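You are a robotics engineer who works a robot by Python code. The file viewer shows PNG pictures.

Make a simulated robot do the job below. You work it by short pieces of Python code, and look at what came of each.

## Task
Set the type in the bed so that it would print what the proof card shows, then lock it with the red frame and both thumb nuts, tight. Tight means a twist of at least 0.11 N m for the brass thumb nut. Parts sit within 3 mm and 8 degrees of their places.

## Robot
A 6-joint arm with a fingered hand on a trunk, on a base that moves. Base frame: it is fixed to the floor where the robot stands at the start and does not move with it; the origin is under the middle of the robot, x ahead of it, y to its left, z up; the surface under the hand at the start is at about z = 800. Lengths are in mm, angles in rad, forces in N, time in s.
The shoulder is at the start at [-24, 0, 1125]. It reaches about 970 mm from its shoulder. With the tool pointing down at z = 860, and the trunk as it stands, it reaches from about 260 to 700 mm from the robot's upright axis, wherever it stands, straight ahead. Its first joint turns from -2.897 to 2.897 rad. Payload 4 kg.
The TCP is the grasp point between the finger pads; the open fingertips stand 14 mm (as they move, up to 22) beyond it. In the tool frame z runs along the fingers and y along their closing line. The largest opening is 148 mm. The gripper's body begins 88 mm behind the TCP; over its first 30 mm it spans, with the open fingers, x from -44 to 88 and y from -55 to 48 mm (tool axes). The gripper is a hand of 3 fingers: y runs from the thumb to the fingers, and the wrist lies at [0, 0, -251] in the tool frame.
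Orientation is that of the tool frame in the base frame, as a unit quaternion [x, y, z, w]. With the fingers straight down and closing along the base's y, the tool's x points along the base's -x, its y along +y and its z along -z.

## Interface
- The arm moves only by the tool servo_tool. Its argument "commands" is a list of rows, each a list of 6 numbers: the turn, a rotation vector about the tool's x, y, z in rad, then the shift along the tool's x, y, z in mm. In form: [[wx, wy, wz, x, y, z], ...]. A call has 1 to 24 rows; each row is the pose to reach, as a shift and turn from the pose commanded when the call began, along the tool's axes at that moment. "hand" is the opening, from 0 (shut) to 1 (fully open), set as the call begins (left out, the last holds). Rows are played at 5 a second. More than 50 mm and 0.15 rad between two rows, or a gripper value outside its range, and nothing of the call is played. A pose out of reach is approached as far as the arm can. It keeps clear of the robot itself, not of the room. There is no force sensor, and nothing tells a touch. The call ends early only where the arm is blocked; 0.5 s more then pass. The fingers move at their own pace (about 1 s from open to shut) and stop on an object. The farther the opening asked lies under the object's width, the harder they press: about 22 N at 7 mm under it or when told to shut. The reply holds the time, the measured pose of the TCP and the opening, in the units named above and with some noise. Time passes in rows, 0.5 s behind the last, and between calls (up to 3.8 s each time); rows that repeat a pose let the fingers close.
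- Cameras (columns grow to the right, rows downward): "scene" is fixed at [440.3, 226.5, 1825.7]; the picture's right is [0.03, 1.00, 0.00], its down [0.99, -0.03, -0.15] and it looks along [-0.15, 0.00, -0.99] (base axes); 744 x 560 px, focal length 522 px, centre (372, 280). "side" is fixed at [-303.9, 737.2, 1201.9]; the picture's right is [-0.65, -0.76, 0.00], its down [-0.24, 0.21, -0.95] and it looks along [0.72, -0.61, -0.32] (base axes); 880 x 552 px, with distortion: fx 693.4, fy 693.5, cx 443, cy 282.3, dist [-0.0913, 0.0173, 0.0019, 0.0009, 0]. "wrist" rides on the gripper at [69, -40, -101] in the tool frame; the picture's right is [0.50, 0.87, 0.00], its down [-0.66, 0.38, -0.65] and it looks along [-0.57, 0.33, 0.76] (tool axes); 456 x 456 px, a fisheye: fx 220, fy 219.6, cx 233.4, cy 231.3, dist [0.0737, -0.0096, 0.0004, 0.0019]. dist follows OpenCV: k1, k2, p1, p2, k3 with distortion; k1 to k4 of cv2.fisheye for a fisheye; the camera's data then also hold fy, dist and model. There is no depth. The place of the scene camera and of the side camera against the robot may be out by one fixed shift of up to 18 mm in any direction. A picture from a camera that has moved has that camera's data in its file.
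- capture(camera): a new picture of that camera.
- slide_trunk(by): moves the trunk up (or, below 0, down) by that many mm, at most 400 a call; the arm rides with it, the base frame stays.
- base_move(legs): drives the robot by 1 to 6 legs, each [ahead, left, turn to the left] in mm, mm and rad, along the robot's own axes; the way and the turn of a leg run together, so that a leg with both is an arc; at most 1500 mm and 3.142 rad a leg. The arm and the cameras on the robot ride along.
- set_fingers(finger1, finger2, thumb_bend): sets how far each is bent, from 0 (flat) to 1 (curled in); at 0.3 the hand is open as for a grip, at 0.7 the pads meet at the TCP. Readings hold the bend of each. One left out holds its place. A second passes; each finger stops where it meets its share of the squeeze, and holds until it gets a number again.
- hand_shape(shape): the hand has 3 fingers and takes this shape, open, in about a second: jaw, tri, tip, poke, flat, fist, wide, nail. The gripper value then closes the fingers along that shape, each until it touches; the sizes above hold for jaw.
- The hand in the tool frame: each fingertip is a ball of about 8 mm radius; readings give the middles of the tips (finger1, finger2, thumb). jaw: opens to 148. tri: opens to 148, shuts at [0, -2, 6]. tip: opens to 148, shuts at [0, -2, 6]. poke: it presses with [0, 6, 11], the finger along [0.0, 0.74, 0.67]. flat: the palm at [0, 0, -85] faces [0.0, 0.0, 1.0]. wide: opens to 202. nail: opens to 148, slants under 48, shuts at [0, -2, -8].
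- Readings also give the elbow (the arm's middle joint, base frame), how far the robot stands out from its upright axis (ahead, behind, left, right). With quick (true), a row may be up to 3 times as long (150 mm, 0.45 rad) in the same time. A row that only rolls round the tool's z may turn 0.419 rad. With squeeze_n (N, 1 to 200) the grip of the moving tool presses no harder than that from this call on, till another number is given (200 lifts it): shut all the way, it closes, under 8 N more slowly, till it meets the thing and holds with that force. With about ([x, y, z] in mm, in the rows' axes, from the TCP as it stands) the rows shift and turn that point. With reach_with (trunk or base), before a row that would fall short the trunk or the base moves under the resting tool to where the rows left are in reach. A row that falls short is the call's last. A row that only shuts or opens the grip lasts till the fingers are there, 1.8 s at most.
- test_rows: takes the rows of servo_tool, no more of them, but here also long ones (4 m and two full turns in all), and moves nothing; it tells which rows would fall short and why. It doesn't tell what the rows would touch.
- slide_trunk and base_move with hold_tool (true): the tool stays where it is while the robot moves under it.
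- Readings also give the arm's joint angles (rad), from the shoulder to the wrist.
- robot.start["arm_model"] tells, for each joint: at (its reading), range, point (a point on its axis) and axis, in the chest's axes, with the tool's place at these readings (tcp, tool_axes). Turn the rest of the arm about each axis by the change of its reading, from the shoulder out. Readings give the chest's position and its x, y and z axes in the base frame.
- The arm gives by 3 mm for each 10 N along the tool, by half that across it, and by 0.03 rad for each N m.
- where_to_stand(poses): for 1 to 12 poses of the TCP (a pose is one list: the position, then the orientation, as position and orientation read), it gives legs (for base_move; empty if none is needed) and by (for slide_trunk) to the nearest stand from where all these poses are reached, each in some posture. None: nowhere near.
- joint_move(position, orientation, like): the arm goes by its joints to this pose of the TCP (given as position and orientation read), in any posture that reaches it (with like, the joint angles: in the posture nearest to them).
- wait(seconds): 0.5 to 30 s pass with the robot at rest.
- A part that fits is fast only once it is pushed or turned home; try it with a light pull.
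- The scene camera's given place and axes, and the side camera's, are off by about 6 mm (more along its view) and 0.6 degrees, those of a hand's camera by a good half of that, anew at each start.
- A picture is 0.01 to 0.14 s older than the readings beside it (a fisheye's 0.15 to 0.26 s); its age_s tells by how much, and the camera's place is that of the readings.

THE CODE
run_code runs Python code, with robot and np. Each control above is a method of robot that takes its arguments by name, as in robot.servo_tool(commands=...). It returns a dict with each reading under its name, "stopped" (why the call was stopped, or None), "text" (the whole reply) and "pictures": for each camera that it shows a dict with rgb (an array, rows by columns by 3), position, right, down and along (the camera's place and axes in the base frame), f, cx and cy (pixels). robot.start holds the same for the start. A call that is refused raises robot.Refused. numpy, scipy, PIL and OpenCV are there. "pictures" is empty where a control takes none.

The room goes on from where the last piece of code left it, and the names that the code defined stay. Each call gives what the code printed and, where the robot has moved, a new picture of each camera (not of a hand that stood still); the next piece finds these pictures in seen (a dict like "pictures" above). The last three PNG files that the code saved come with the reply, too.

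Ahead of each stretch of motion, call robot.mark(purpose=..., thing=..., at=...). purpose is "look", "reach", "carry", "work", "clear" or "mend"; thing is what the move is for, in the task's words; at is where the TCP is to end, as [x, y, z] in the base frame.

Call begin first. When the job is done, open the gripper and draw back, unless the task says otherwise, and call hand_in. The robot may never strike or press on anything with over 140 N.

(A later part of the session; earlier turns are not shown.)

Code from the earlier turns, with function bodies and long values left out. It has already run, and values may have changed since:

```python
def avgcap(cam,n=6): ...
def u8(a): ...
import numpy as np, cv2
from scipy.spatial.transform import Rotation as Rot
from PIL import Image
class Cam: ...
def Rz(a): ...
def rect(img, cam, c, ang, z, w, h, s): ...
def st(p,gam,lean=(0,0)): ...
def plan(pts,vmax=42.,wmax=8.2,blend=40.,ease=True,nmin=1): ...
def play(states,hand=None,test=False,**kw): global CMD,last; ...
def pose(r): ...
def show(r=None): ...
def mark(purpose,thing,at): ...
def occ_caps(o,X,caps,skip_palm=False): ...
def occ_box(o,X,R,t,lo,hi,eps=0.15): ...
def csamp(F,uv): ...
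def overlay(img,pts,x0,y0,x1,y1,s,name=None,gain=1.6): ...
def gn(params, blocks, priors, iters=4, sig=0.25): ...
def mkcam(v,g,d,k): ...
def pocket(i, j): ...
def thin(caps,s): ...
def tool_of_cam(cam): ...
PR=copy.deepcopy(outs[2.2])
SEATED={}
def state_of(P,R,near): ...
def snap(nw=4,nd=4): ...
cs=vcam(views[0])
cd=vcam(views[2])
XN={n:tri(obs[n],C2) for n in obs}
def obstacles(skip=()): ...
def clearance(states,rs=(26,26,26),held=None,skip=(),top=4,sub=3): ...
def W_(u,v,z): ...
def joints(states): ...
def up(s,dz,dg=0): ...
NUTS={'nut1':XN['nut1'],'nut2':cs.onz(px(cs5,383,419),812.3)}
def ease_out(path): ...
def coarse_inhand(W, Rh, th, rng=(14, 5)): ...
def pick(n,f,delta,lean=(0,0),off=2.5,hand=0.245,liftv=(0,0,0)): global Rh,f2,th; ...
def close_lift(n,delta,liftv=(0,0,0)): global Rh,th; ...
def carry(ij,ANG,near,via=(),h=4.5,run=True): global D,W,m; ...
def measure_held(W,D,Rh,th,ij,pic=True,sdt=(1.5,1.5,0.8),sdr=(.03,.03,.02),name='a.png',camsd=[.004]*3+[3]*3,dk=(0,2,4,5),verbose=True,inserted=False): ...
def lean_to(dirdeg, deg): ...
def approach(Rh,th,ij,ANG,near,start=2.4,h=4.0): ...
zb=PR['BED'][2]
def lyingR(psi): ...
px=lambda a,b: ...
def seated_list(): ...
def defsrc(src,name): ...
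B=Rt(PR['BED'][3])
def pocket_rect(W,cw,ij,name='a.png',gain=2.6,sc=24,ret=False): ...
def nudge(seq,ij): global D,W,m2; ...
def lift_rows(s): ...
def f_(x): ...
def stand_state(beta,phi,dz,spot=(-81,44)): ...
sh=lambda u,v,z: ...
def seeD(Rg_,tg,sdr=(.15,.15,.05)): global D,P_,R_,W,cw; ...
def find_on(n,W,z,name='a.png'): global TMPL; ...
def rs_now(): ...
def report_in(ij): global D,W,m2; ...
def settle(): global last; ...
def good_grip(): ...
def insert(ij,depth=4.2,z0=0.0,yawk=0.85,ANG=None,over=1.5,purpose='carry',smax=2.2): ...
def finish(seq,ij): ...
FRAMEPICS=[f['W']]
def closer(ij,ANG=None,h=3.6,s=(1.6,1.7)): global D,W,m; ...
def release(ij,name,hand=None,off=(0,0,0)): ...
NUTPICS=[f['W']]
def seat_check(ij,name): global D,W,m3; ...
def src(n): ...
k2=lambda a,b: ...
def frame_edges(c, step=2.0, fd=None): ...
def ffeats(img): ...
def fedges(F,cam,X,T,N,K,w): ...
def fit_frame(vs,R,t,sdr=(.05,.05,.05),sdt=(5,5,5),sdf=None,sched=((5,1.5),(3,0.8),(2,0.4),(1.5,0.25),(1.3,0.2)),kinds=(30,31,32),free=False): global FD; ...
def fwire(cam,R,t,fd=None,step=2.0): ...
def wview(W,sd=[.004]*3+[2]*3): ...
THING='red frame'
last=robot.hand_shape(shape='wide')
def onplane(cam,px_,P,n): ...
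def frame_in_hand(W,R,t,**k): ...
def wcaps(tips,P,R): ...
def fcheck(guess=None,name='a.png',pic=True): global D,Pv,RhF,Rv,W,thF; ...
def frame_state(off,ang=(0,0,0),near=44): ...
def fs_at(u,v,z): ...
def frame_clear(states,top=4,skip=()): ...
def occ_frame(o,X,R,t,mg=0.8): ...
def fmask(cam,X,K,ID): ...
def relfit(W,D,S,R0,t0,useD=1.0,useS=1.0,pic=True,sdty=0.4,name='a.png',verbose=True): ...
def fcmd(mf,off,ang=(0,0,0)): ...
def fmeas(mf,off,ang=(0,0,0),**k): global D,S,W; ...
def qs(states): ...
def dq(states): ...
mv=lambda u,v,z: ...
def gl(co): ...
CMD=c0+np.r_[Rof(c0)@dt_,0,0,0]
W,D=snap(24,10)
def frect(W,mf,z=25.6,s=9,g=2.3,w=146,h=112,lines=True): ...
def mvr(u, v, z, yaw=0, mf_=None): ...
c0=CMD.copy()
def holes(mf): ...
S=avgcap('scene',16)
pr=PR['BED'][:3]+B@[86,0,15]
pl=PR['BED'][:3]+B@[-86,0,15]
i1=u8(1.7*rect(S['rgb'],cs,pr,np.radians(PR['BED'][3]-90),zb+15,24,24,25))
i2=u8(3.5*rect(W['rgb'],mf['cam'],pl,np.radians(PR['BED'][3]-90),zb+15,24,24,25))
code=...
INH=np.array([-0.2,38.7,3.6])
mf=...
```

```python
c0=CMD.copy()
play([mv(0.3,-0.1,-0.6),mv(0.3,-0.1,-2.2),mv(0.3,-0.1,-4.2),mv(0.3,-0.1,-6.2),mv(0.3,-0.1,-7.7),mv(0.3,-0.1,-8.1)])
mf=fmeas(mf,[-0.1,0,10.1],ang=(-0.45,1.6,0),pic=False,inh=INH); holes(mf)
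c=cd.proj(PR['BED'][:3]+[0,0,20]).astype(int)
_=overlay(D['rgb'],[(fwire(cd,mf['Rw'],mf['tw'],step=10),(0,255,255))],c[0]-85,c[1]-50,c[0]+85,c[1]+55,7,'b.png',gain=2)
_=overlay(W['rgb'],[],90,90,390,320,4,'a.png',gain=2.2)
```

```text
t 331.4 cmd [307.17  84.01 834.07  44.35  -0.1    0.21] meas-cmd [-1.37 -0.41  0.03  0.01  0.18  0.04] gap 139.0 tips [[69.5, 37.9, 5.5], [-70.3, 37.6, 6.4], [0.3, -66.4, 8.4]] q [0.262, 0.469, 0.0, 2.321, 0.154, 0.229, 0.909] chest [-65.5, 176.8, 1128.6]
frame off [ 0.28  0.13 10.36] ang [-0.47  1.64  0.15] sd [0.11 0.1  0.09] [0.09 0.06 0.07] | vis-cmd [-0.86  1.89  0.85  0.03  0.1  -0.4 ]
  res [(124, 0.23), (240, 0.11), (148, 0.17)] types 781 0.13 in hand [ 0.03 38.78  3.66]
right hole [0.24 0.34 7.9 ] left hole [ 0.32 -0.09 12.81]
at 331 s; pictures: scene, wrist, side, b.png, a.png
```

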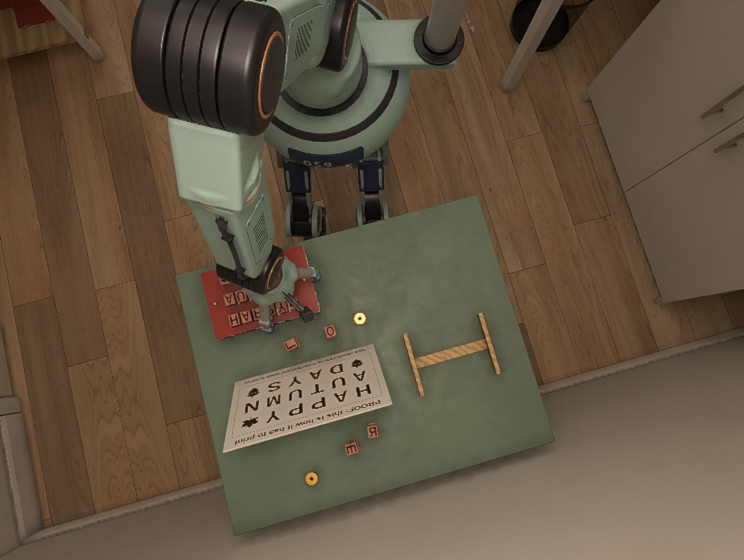

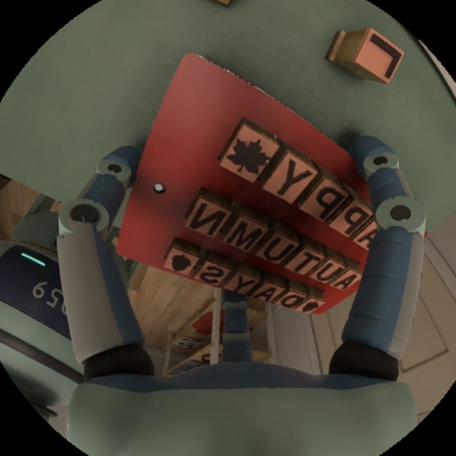

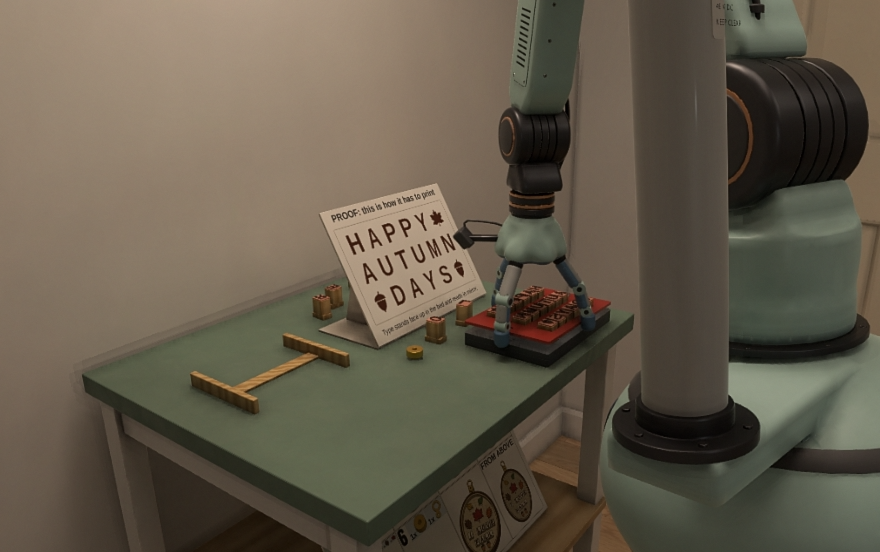

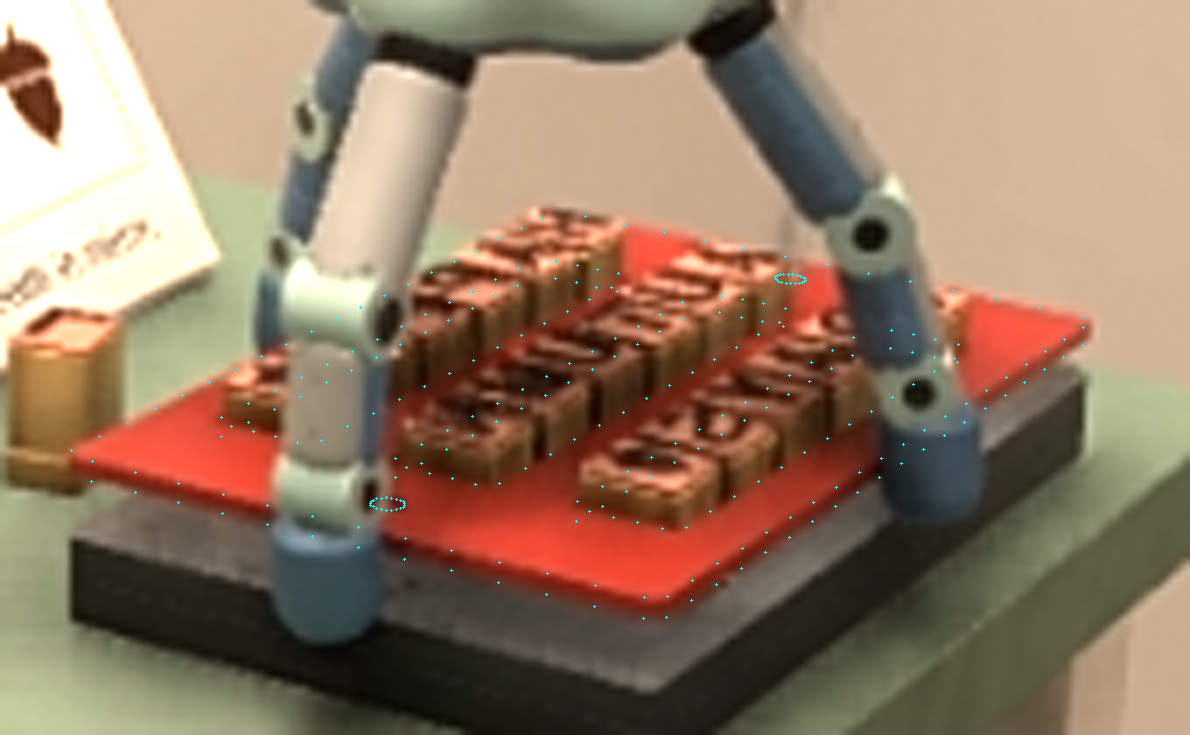

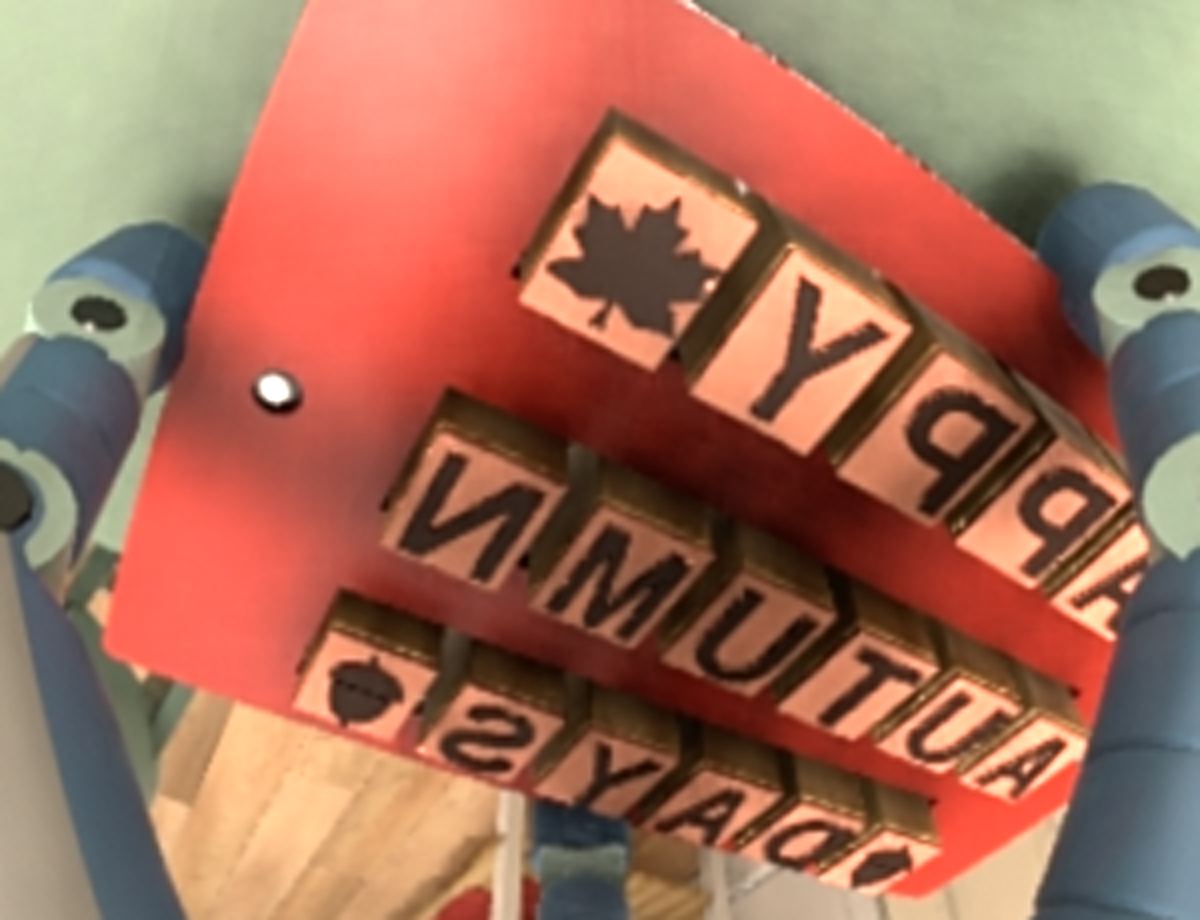

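```python
mark('clear',THING,up(CMD,45))
play([CMD,CMD],hand=0.83); settle(); show(); W,D=snap(8,12); S=avgcap('scene',8)
def fixed_frame(D,S,W=None,z=0.5):
    P_,R_=pose(last); caps=wcaps(last['fingertips'],P_,R_); oth=[(B,pocket(*k_)-[0,0,7.4]) for k_ in SEATED]
    vs=[dict(rgb=D['rgb'],cam=cd,caps=caps,others=oth,kinds=(30,31),mask=lambda c,X,K,ID:ID<2)]
    Rq,tq,_,out,sd=fit_frame(vs,B,PR['BED'][:3]+[0,0,z],sdt=(0.4,0.4,3),sdr=(.03,.03,.004))
    print('frame',(tq-PR['BED'][:3])@B,np.degrees(Rot.from_matrix(B.T@Rq).as_rotvec()),sd['x'][3:],out[0]['rep']); c=cd.proj(PR['BED'][:3]+[0,0,20]).astype(int)
    overlay(D['rgb'],[(out[0]['e'],(0,255,255))],c[0]-85,c[1]-50,c[0]+85,c[1]+55,7,'b.png',gain=2); return Rq,tq
Rq,tq=fixed_frame(D,S); _=overlay(W['rgb'],[],90,60,390,320,4,'a.png',gain=2.2)
```

```text
t 333.5 cmd [307.17  84.01 834.07  44.35  -0.1    0.21] meas-cmd [-1.37 -0.41  0.03  0.01  0.07  0.02] gap 165.6 tips [[79.7, 46.1, -0.3], [-80.0, 45.0, 0.0], [-0.3, -91.9, -0.3]] q [0.26, 0.469, 0.0, 2.321, 0.147, 0.227, 0.918] chest [-65.6, 176.8, 1128.6]
frame [ 0.14 -0.18  0.34] [-0.05 -0.01  0.19] [0.36 0.24 0.19] {300: (27, -0.08, 0.12), 301: (18, 0.02, 0.07), 310: (43, 0.02, 0.07), 311: (48, 0.02, 0.07)}
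at 334 s; pictures: scene, wrist, side, b.png, a.png
```

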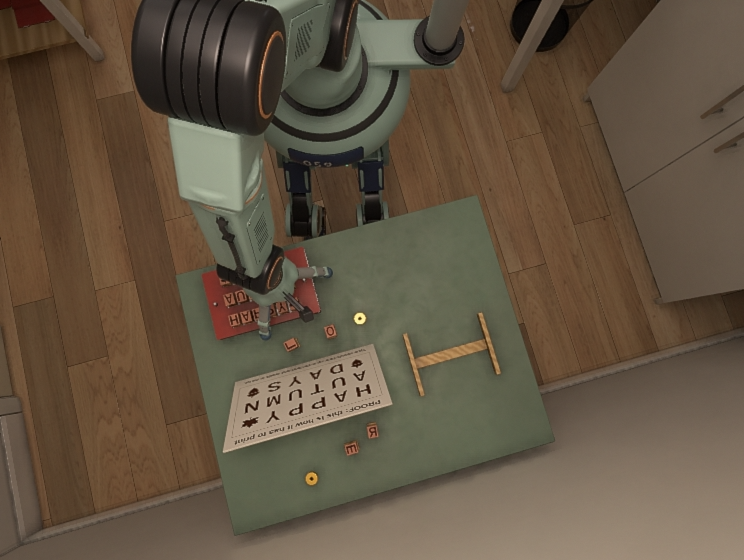

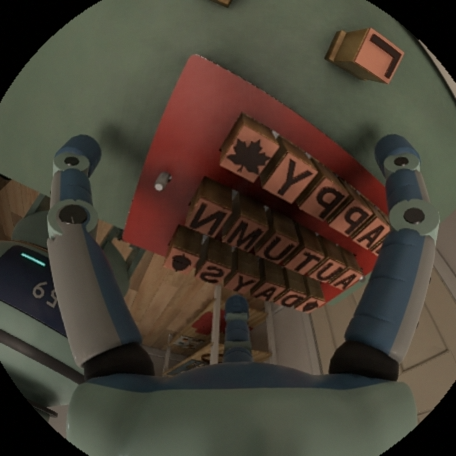

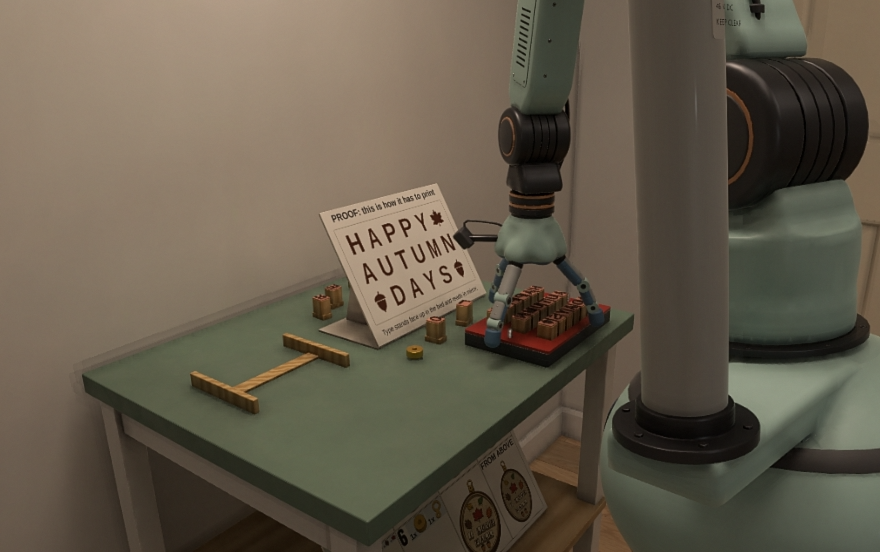

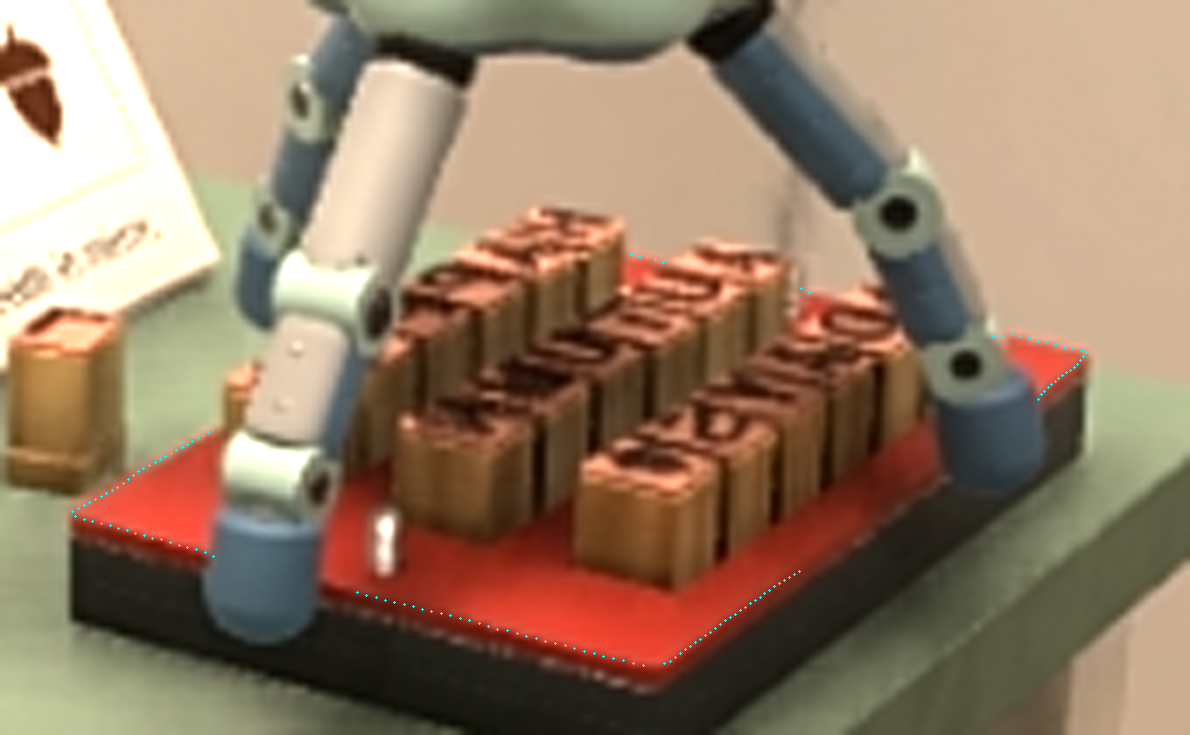

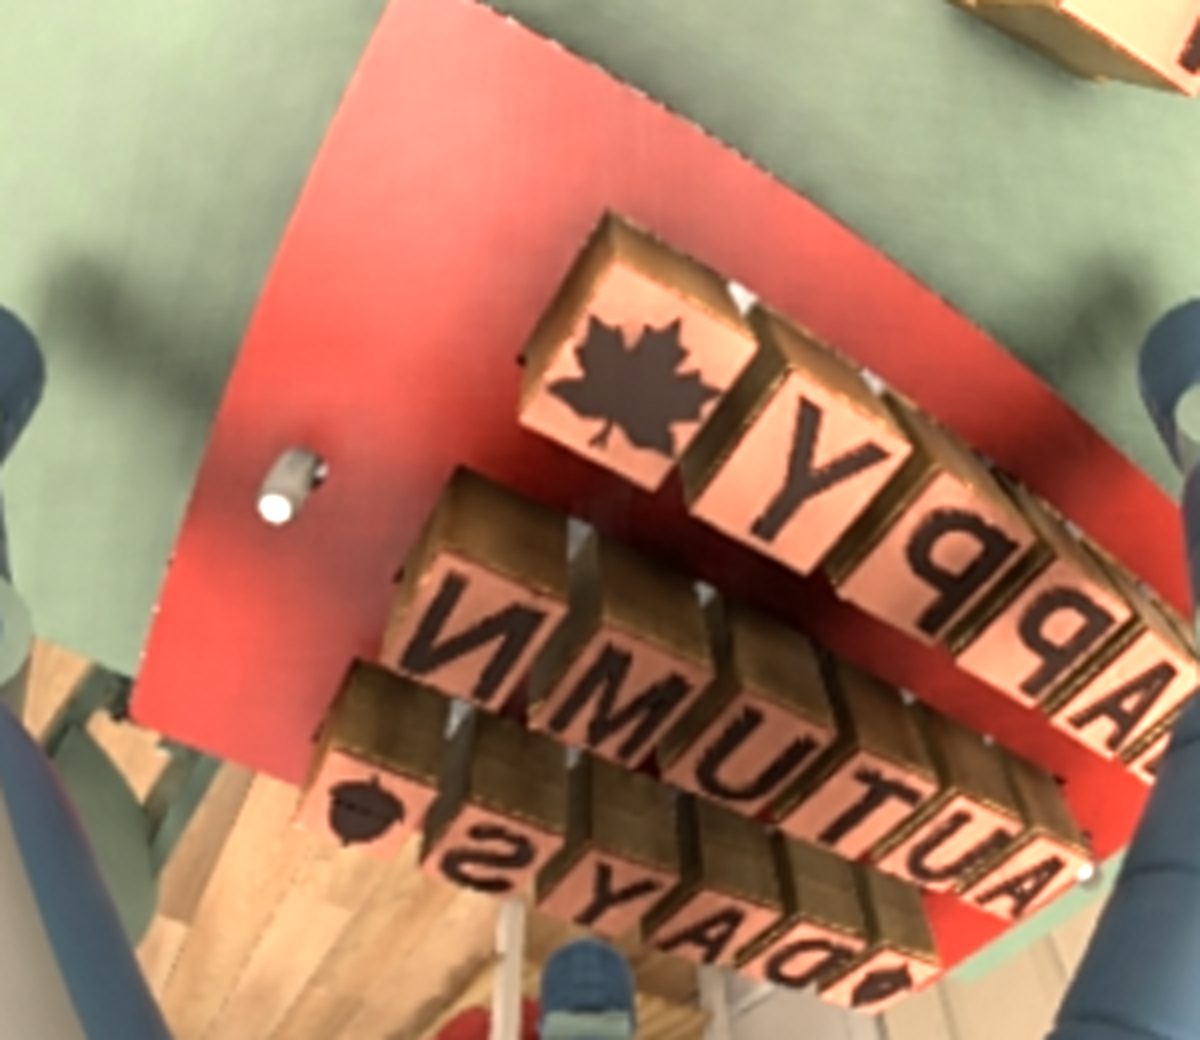

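```python
GONE_FRAME=(Rq,tq); WSTUD=W
print(NUTS,len(NUTPICS))
tiles=[]
for Wn in NUTPICS+FRAMEPICS:
    cam=mkcam(dict(c0=Cam(Wn),g='w'),PR['Gw'],np.zeros(6),PR['Kw']); p_=np.r_[NUTS['nut1'][:2],807]; c=cam.proj(p_).astype(int); d_=np.linalg.norm(cam.t-p_)
    if 25<c[0]<430 and 25<c[1]<430:
        print(c,round(d_),round(np.degrees(np.arcsin((cam.t-p_)[2]/d_)))); tiles.append(overlay(Wn['rgb'],[],c[0]-25,c[1]-25,c[0]+25,c[1]+25,7,gain=1.5))
D=avgcap('side',24); c=cd.proj(np.r_[NUTS['nut1'][:2],807]).astype(int); tiles.append(overlay(D['rgb'],[],c[0]-12,c[1]-12,c[0]+13,c[1]+13,14,gain=1.8))
c=cd.proj(PR['BED'][:3]+B@[-86,0,10]).astype(int); tiles.append(overlay(D['rgb'],[],c[0]-12,c[1]-12,c[0]+13,c[1]+13,14,gain=1.5))
tiles.append(overlay(W['rgb'],[],150,168,175,193,14,gain=1.5))
S=avgcap('scene',24)
for n_ in NUTS: c=cs.proj(np.r_[NUTS[n_][:2],807]).astype(int); tiles.append(overlay(S['rgb'],[],c[0]-12,c[1]-12,c[0]+13,c[1]+13,14,gain=1.3))
while len(tiles)%4: tiles.append(tiles[0]*0)
Image.fromarray(np.vstack([np.hstack(tiles[i:i+4]) for i in range(0,len(tiles),4)])).save('a.png')
```

```text
{'nut1': array([369.97, 235.62, 812.26]), 'nut2': array([661.61, 138.63, 812.3 ])} 5
[191 105] 164 77
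[183 117] 136 74
[383 185] 227 44
[104  34] 152 66
[97 39] 143 65
[424 188] 265 37
[338 249] 260 38
[383 185] 227 44
[269 313] 357 26
[268 309] 364 27
at 334 s; pictures: a.png
```

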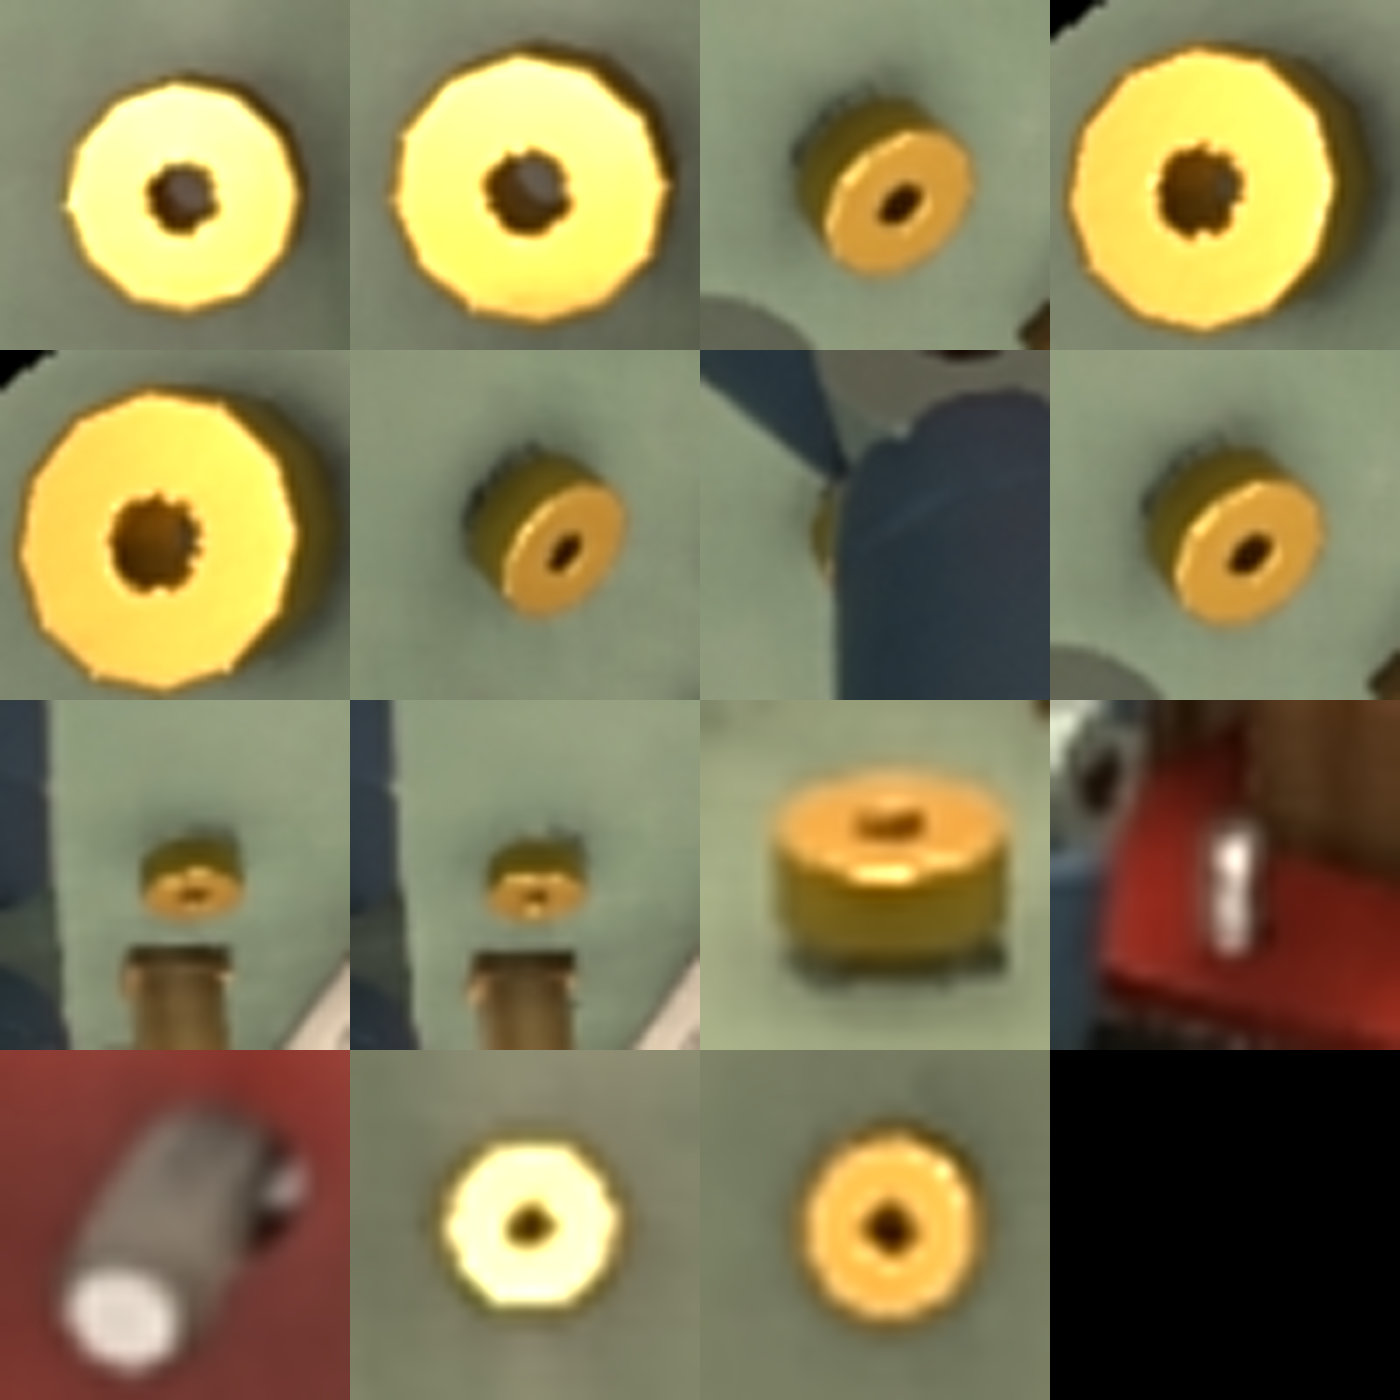

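```python
code='''
ND=np.array([11.,3.5,12.])   # outer radius (mean), hole radius, height
def nut_edges(c,nd,n=72,ph=None):
    a=np.arange(n)*2*np.pi/n; e=np.c_[np.cos(a),np.sin(a),0*a]; T=np.c_[-np.sin(a),np.cos(a),0*a]; seen=(e@c)>nd[0]
    k=np.ones(n) if ph is None else 0.9886/np.cos((a-ph+np.pi/12)%(np.pi/6)-np.pi/12)
    def lin(r,i,top):
        A=np.zeros((len(r),3,3)); A[:,:,i]=r; A[:,2,2]=top; return A
    A=[lin(e*k[:,None],0,1),lin((e*k[:,None])[seen],0,0),lin(e[::2],1,1)]; TT=[T,T[seen],T[::2]]; N=[e,e[seen],-e[::2]]; K=[np.where(seen,41,40),np.full(seen.sum(),42),np.full(n//2,43)]
    az=np.arctan2(c[1],c[0]); dl=np.arccos(min(1,nd[0]/np.hypot(c[0],c[1])))
    if np.hypot(c[0],c[1])>0.4*c[2]:
        for sg in(1,-1):
            q=np.array([np.cos(az+sg*dl),np.sin(az+sg*dl),0]); zz=np.linspace(0.2,0.8,7); A.append(lin(np.tile(q,(7,1)),0,zz)); TT.append(np.tile([0,0,1.],(7,1))); N.append(np.tile(q,(7,1))); K.append(np.full(7,44))
    return tuple(map(np.concatenate,(A,TT,N,K)))
def nedges(F,cam,X,T,N,K,w,thr=2.0):
    uv=cam.proj(X); t=cam.proj(X+T*0.2)-uv; t/=np.linalg.norm(t,axis=1,keepdims=True)+1e-12; n=np.stack([t[:,1],-t[:,0]],1)
    o=cam.proj(X+N*0.2)-uv; n*=np.sign((o*n).sum(1))[:,None]
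    s=np.arange(-w-1.4,w+1.41,0.2); sg=(s[7:]+s[:-7])/2
    P=uv[:,None,None,:]+n[:,None,None,:]*s[None,:,None,None]+t[:,None,None,:]*np.array([-.6,0,.6])[None,None,:,None]
    pr=csamp(F,P).mean(2); g=(pr[:,7:]-pr[:,:-7])/1.4; ye=-(g[...,1]-g[...,2]); lum=-(0.5*g[...,0]+0.5*g[...,1])
    sc=np.where(np.isin(K,(41,43))[:,None],lum,ye)
    i=np.argmax(sc*(1-0.15*(sg/w)**2)*(np.abs(sg)<=w+0.3),1); ar=np.arange(len(i)); pk=sc[ar,i]; ok=(np.abs(sg[i])<w+0.05)&(pk>thr)
    sl=sc*(np.abs(sg[None]-sg[i][:,None])<1.3); wt=np.clip(sl-0.6*sl.max(1,keepdims=True),0,None); d=(wt*sg).sum(1)/(wt.sum(1)+1e-9)
    H,W=F.shape[:2]; ok&=(uv[:,0]>4)&(uv[:,0]<W-5)&(uv[:,1]>4)&(uv[:,1]<H-5)&(wt.sum(1)>0)
    return uv+n*d[:,None],n,pk,ok
def nfeats(img,g=1.5): return np.ascontiguousarray((np.clip(np.asarray(img,np.float32),0,255)/110)**g*75,np.float32)
def fit_nut(vs,R,t,sdr=(.002,.002),sdt=(4,4,0.3),sdn=1e-3,sched=((5,1.5),(3,0.8),(2,0.4),(1.5,0.25),(1.3,0.2)),tp=None):
    tp=t if tp is None else tp
    def ps(x): return R@Rot.from_rotvec(np.r_[x[:2],0]).as_matrix(),tp+R@x[2:]
    p={'x':np.r_[0,0,R.T@(t-tp)],'n':ND.copy()}; pri=[('x',0,list(sdr)+list(sdt)),('n',ND.copy(),sdn)]
    for i,v in enumerate(vs):
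        p['c%d'%i]=np.zeros(6); pri.append(('c%d'%i,0,v.get('sd',[1e-6]*3+[1e-4]*3))); v.setdefault('NF',nfeats(v['rgb']))
    for w,sig in sched:
        Q,s=ps(p['x']); bl=[]; out=[]
        for i,v in enumerate(vs):
            cam=v['cam'].mod(p['c%d'%i]); A,T,N,K=nut_edges((cam.t-s)@Q,p['n']); X=(A@p['n'])@Q.T+s; m=np.isin(K,v.get('kinds',(40,41,42,43,44)))
            if 'caps' in v: m&=~occ_caps(cam.t,X,v['caps'])
            for Rs,ts in v.get('others',()): m&=~occ_box(cam.t,X,Rs,ts,[-9.5,-11,0],[9.5,11,33.8],0)
            if 'mask' in v: m&=v['mask'](cam,X,K)
            if m.sum()<3: out.append(dict(e=np.zeros((0,2)),K=K[:0],fn=lambda *a:np.zeros(0))); continue
            A,T,N,K,X=A[m],T[m],N[m],K[m],X[m]; e,nn,pk,ok=nedges(v['NF'],cam,X,T@Q.T,N@Q.T,K,max(1.2,w*v.get('ws',1))); A,K,e,nn=A[ok],K[ok],e[ok],nn[ok]
            def fn(x,n_,c,A=A,e=e,nn=nn,v=v):
                Q,s=ps(x); return ((v['cam'].mod(c).proj((A@n_)@Q.T+s)-e)*nn).sum(1)
            if len(K): bl.append((['x','n','c%d'%i],fn,0.15*v.get('w',1)))
            out.append(dict(e=e,K=K,fn=fn))
        sd=gn(p,bl,pri,3,sig)
    for i,o in enumerate(out):
        r=o['fn'](p['x'],p['n'],p['c%d'%i]) if len(o['K']) else np.zeros(0); o['cam']=vs[i]['cam'].mod(p['c%d'%i]); o['c']=p['c%d'%i]
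        o['rep']={int(k):(int(m.sum()),round(float(np.median(r[m])),2),round(float(np.median(np.abs(r[m]))),2)) for k in np.unique(o['K']) for m in[o['K']==k]}
    Q,s=ps(p['x']); return Q,s,p['n'],out,sd
def nwire(cam,R,t,nd=None):
    nd=ND if nd is None else nd; A,T,N,K=nut_edges((cam.t-t)@R,nd,48); return cam.proj((A@nd)@R.T+t)
def ntile(v,o,R,t,half=25,s=7,gain=1.6,nd=None,extra=[]):
    cam=o['cam']; c=cam.proj(t+R@[0,0,6.]).astype(int); return overlay(v['rgb'],[(nwire(cam,R,t,nd),(255,0,255)),(o['e'],(0,255,255))]+extra,c[0]-half,c[1]-half,c[0]+half,c[1]+half,s,gain=gain)
'''
open('lib11.py','w').write(code); exec(code)
vs=[dict(rgb=D['rgb'],cam=cd,ws=0.5,sd=[1e-4]*3+[.3]*3),dict(rgb=S['rgb'],cam=cs,ws=0.5,sd=[1e-4]*3+[.3]*3,kinds=(40,41,43))]
for Wn in NUTPICS[:5]+[FRAMEPICS[0]]:
    v=wview(Wn,sd=[.001]*3+[1.2]*3); v['ws']=1; v.pop('caps'); vs.append(v)
Rn,tn,nd,out,sd=fit_nut(vs,np.eye(3),np.r_[NUTS['nut1'][:2],800.5],sdn=1.0,sdt=(3,3,1))
print(tn,nd,sd['n'],sd['x'])
for o in out: print(o['c'][3:],o['rep'])
tiles=[ntile(v,o,Rn,tn,*((12.5,14) if False else ((12,14) if i<2 else (24,7))),nd=nd) for i,(v,o) in enumerate(zip(vs,out))]
Image.fromarray(np.vstack([np.hstack(tiles[i:i+4]) for i in (0,4)])).save('a.png')
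```

```text
[369.16 235.24 803.71] [10.71  3.58  8.07] [0.04 0.03 0.11] [0.   0.   0.26 0.25 0.33]
[-0.    0.4  -0.03] {40: (36, -0.3, 0.3), 41: (36, -0.07, 0.28), 42: (32, -0.07, 0.18), 43: (36, -0.05, 0.08), 44: (5, 1.19, 1.19)}
[-0.01  0.21 -0.01] {40: (39, -0.1, 0.1), 41: (33, -0.03, 0.07), 43: (36, -0.35, 0.35)}
[ 0.22  0.26 -0.47] {40: (43, 0.01, 0.11), 41: (29, -0.02, 0.12), 42: (21, 1.15, 1.15), 43: (36, 0.04, 0.16)}
[ 0.53  1.69 -1.63] {40: (43, 0.11, 0.16), 41: (29, 0.02, 0.17), 42: (10, 1.14, 1.14), 43: (36, 0.17, 0.25)}
[ 0.41  0.35 -0.04] {40: (37, -0.12, 0.14), 41: (35, -0.27, 0.27), 42: (31, 0.53, 0.53), 43: (36, -0.39, 0.39), 44: (11, 0.47, 0.47)}
[ 0.53 -0.11  0.81] {40: (40, -0.03, 0.14), 41: (32, -0.09, 0.12), 42: (21, 0.21, 0.21), 43: (36, 0.2, 0.26), 44: (14, 0.18, 0.18)}
[-0.23 -0.24  0.12] {40: (40, -0.0, 0.15), 41: (32, -0.05, 0.14), 42: (23, 0.05, 0.16), 43: (36, 0.19, 0.28), 44: (14, 0.17, 0.17)}
[-0.85  0.37  1.2 ] {40: (37, -0.21, 0.21), 41: (35, -0.42, 0.42), 42: (33, 0.3, 0.32), 43: (36, -0.41, 0.41), 44: (13, 0.81, 0.81)}
at 334 s; pictures: a.png
```

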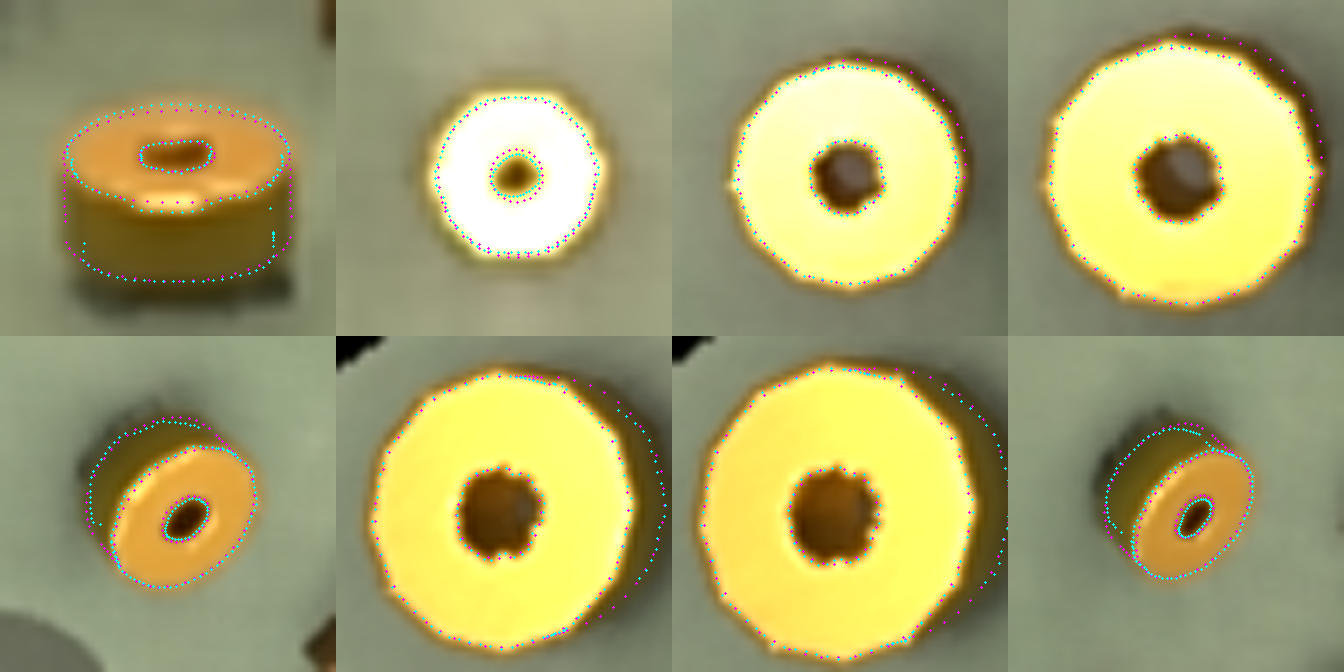

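```python
ND=np.array([10.75,3.55,8.2]); NUT1=tn.copy()
def gam(im,g=0.6,k=1.0): return u8(255*np.clip(k*np.asarray(im,np.float32)/255,0,1)**g)
tiles=[]
c=cd.proj(tn).astype(int); tiles.append(overlay(gam(D['rgb']),[],c[0]-16,c[1]-18,c[0]+16,c[1]+14,14,gain=1.5))
for Wn in (NUTPICS[2],FRAMEPICS[0]):
    cam=mkcam(dict(c0=Cam(Wn),g='w'),PR['Gw'],np.zeros(6),PR['Kw']); c=cam.proj(tn).astype(int); tiles.append(overlay(gam(Wn['rgb']),[],c[0]-16,c[1]-16,c[0]+16,c[1]+16,14,gain=1.5))
W,_=snap(16,0); WSTUD=W
mfs=relfit(W,D,S,Rq,tq,pic=False); cam=mfs['cam']
def circ(c_,r_,n=24): a_=np.arange(n)*2*np.pi/n; return c_+np.c_[r_*np.cos(a_),r_*np.sin(a_),0*a_]
SL=PR['BED'][:3]+B@[-86,0,15]; SR=PR['BED'][:3]+B@[86,0,15]
t2=[]
c=cam.proj(SL-[0,0,5]).astype(int); t2.append(overlay(W['rgb'],[(cam.proj(circ(SL,2.0)),(0,255,0)),(cam.proj(circ(SL-[0,0,10.6],2.5)),(255,255,0))],c[0]-16,c[1]-16,c[0]+16,c[1]+16,14,gain=1.6))
c=cd.proj(SL-[0,0,5]).astype(int); t2.append(overlay(D['rgb'],[(cd.proj(circ(SL,2.0,12)),(0,255,0)),(cd.proj(circ(SL-[0,0,10.6],2.5,12)),(255,255,0))],c[0]-16,c[1]-16,c[0]+16,c[1]+16,14,gain=1.2))
c=cd.proj(SR-[0,0,5]).astype(int); t2.append(overlay(D['rgb'],[(cd.proj(circ(SR,2.0,12)),(0,255,0))],c[0]-16,c[1]-16,c[0]+16,c[1]+16,14,gain=1.6))
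Image.fromarray(np.vstack([np.hstack(tiles),np.hstack(t2)])).save('a.png')
def blob(img,c_,r_=3.5,fr=0.5):
    Y=np.asarray(img,np.float32)[...,2]; yy,xx=np.mgrid[:Y.shape[0],:Y.shape[1]]
    for _ in range(4):
        m_=np.hypot(xx-c_[0],yy-c_[1])<r_; w_=np.clip(Y[m_]-(fr*Y[m_].max()+(1-fr)*np.median(Y[(np.hypot(xx-c_[0],yy-c_[1])<r_+2)&~m_])),0,None); c_=np.array([(w_*xx[m_]).sum(),(w_*yy[m_]).sum()])/w_.sum()
    return c_
pl=blob(W['rgb'],cam.proj(SL),6); print('left tip by wrist',[(z_,np.round((cam.onz(pl[None],zb+z_)[0]-PR['BED'][:3])@B,2)) for z_ in(14,15,16)])
ps_=blob(S['rgb'],cs.proj(SR),2.5); print('right tip by scene',np.round((cs.onz(ps_[None],zb+15)[0]-PR['BED'][:3])@B,2))
pr_=blob(W['rgb'],cam.proj(SR),3); print('right tip by wrist',[(z_,np.round((cam.onz(pr_[None],zb+z_)[0]-PR['BED'][:3])@B,2)) for z_ in(14,15,16)])
```

```text
frame off [ 0.49 -0.03  0.17] ang [-0.14 -0.    0.11] sd [0.11 0.1  0.12] [0.1  0.07 0.07] | vis-cmd [-0.99  1.91  0.94 -0.01 -0.04 -0.15]
  res [(121, 0.18), (148, 0.11), (149, 0.12)] types 947 0.15 in hand [ 0.04 39.01 13.99]
left tip by wrist [(14, array([-86.34,  -1.92,  14.  ])), (15, array([-86.28,  -1.23,  15.  ])), (16, array([-86.21,  -0.55,  16.  ]))]
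right tip by scene [85.98  0.19 15.  ]
right tip by wrist [(14, array([84.47, -0.13, 14.  ])), (15, array([82.84,  0.54, 15.  ])), (16, array([81.21,  1.21, 16.  ]))]
at 334 s; pictures: a.png
```

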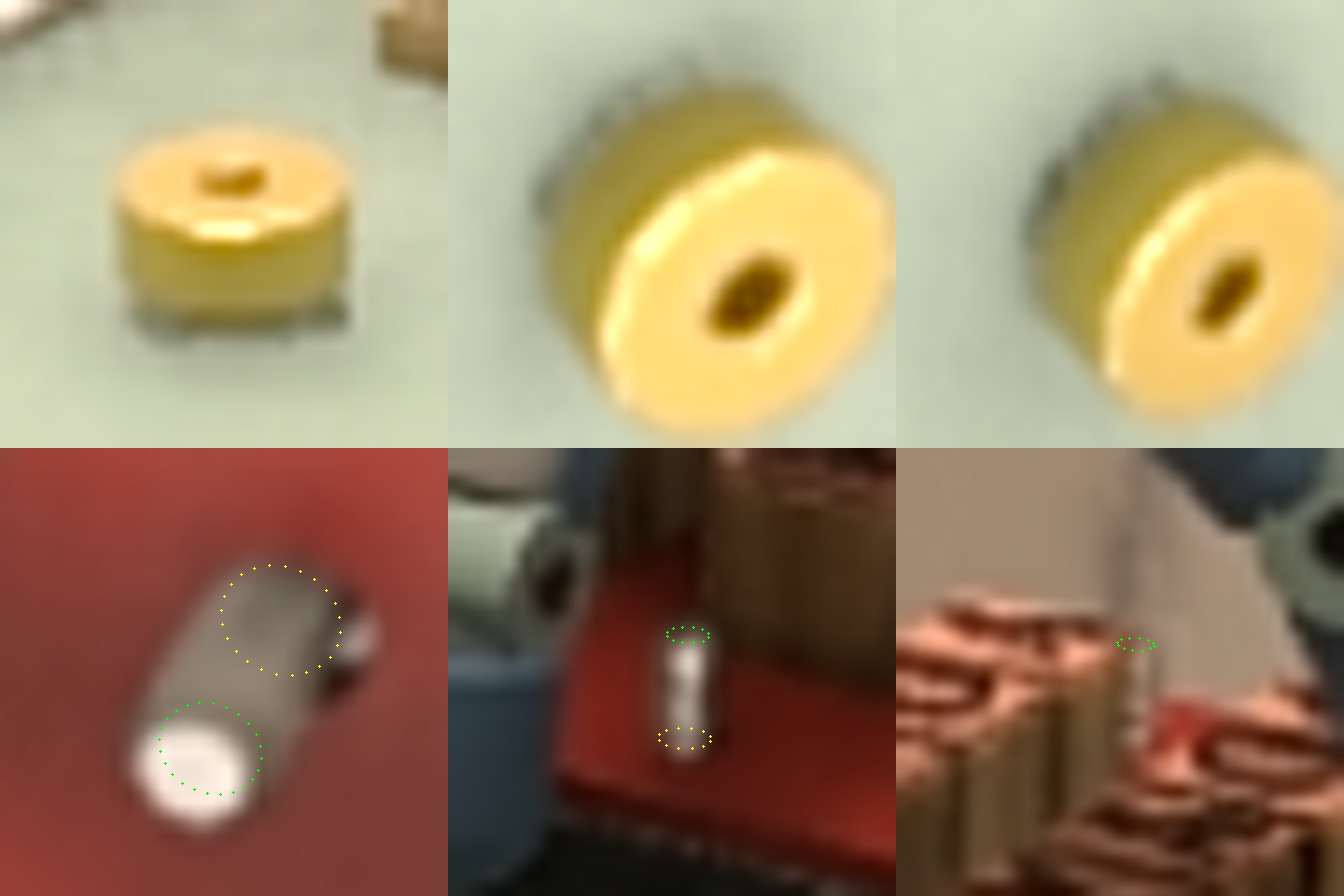

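```python
print({k_:np.round((v_-PR['BED'][:3])@B,2) for k_,v_ in XN.items() if 'st' in k_.lower()})
_obst=obstacles
def obstacles(skip=()):
    O=_obst(); O['bed']=(B,PR['BED'][:3],[-100,-65,-20],[100,65,4.4])
    for uu in(-288-77,-288+77): O['rest%d'%uu]=(B,np.zeros(3),[uu-6,465,800],[uu+6,588,818])
    for s_ in(1,-1): O['stud%d'%s_]=(B,PR['BED'][:3],[s_*86-2.5,-2.5,0],[s_*86+2.5,2.5,16.5])
    return {k_:v_ for k_,v_ in O.items() if k_ not in skip}
THING='brass thumb nut'; GN=57.
gsn=st(np.r_[NUT1[:2],809.2+6],GN); hov=up(gsn,30)
p1=[up(CMD,14),up(CMD,36)+np.r_[B@[-6,3,0],0,0,0]]
path=ease_out(plan([p1[-1],st(W_(-70,365,882),50),up(hov,22),hov],blend=40,vmax=36))
print(len(path),clearance(p1,(92,)*3,top=3),clearance(path[:2],(70,)*3,top=3),clearance(path[1:],(45,)*3,top=3),clearance(path[3:],(27,)*3,top=3),joints(path))
print('grasp',clearance([hov,gsn],(27,)*3,skip=['nut1'],top=4))
```

```text
{'stud_l': array([-85.48,   0.2 ,  13.51]), 'stud_r': array([85.54, -0.32, 14.35])}
9 [('bed', (14.2, 0.0, 19)), ('(2, 2)', (19.1, 0.0, 22)), ('(0, 2)', (19.9, 0.0, 3))] [('(2, 3)', (11.8, 0.0, 19)), ('(2, 4)', (13.0, 0.0, 19)), ('(2, 5)', (17.8, 1.0, 19))] [('card', (15.5, 7.0, 0)), ('stand', (15.5, 4.3, 11)), ('(1, 5)', (16.5, 0.0, 19))] [('nut1', (20.9, 5.0, 19)), ('stand', (25.0, 2.7, 11)), ('card', (25.1, 5.0, 5))] j4 2.15..2.32 j5 -0.05..0.07 j6 0.34..0.40 j7 1.03..1.29 err 0.0
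grasp [('table', (0.7, 1.0, 0)), ('card', (10.0, 1.0, 5)), ('stand', (25.0, 0.0, 11)), ('O', (26.6, 0.7, 24))]
at 334 s; pictures: none, as the robot has not moved
```

```python
play(p1); mark('reach',THING,gsn); play(path,hand=0.185,squeeze_n=12); settle(); show()
W,D=snap(8,10)
def nut_on_table(W,D,t0,name='a.png'):
    v=wview(W,sd=[1e-6]*3+[1e-4]*3); v['ws']=1; v['caps']=thin(v['caps'][:6],1.5); Pv,Rv=tool_of_cam(v['cam'])
    Rn,tn,_,out,sd=fit_nut([v],np.eye(3),t0,sdt=(4,4,0.4),sched=((8,2),(5,1.5),(3,0.8),(2,0.4),(1.5,0.25)))
    print('nut vs map',tn-t0,out[0]['rep'],'| in tool',Rv.T@(tn-Pv),'| vis-cmd',state_of(Pv,Rv,CMD[3])-CMD)
    tl=[ntile(v,out[0],Rn,tn,45,6,gain=1.5)]
    if D is not None:
        c=cd.proj(tn+[0,0,10]).astype(int); tl.append(overlay(D['rgb'],[(cd.proj(np.array(W['rd']['fingertips'])@Rv.T+Pv),(255,255,0))],c[0]-30,c[1]-30,c[0]+30,c[1]+30,9,gain=1.8))
    Image.fromarray(np.hstack(tl)).save(name); return dict(t=tn,P=Pv,R=Rv,cmd=CMD.copy())
fnut=nut_on_table(W,D,NUT1)
DB=avgcap('side',16); SB=avgcap('scene',12); c=cd.proj(PR['BED'][:3]+[0,0,20]).astype(int); _=overlay(DB['rgb'],[],c[0]-85,c[1]-50,c[0]+85,c[1]+55,7,'b.png',gain=1.7)
```

```text
t 337.2 cmd [369.16 235.24 845.2   57.     0.     0.  ] meas-cmd [-1.46 -1.24  0.4  -0.29  0.05 -0.22] gap 37.9 tips [[19.0, 11.8, 3.9], [-19.1, 11.3, 3.9], [0.9, -27.1, 4.7]] q [-0.143, 0.496, 0.0, 2.152, -0.051, 0.361, 1.292] chest [-65.6, 176.8, 1128.6]
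nut vs map [-0.1   0.96  0.47] {40: (39, -0.34, 0.34), 41: (32, -0.24, 0.24), 42: (2, 1.45, 1.45), 43: (32, 0.16, 0.32), 44: (14, -0.01, 0.04)} | in tool [ 0.5   1.06 41.33] | vis-cmd [-1.06  1.65  0.31 -0.27  0.05 -0.05]
at 337 s; pictures: scene, wrist, side, a.png, b.png
```

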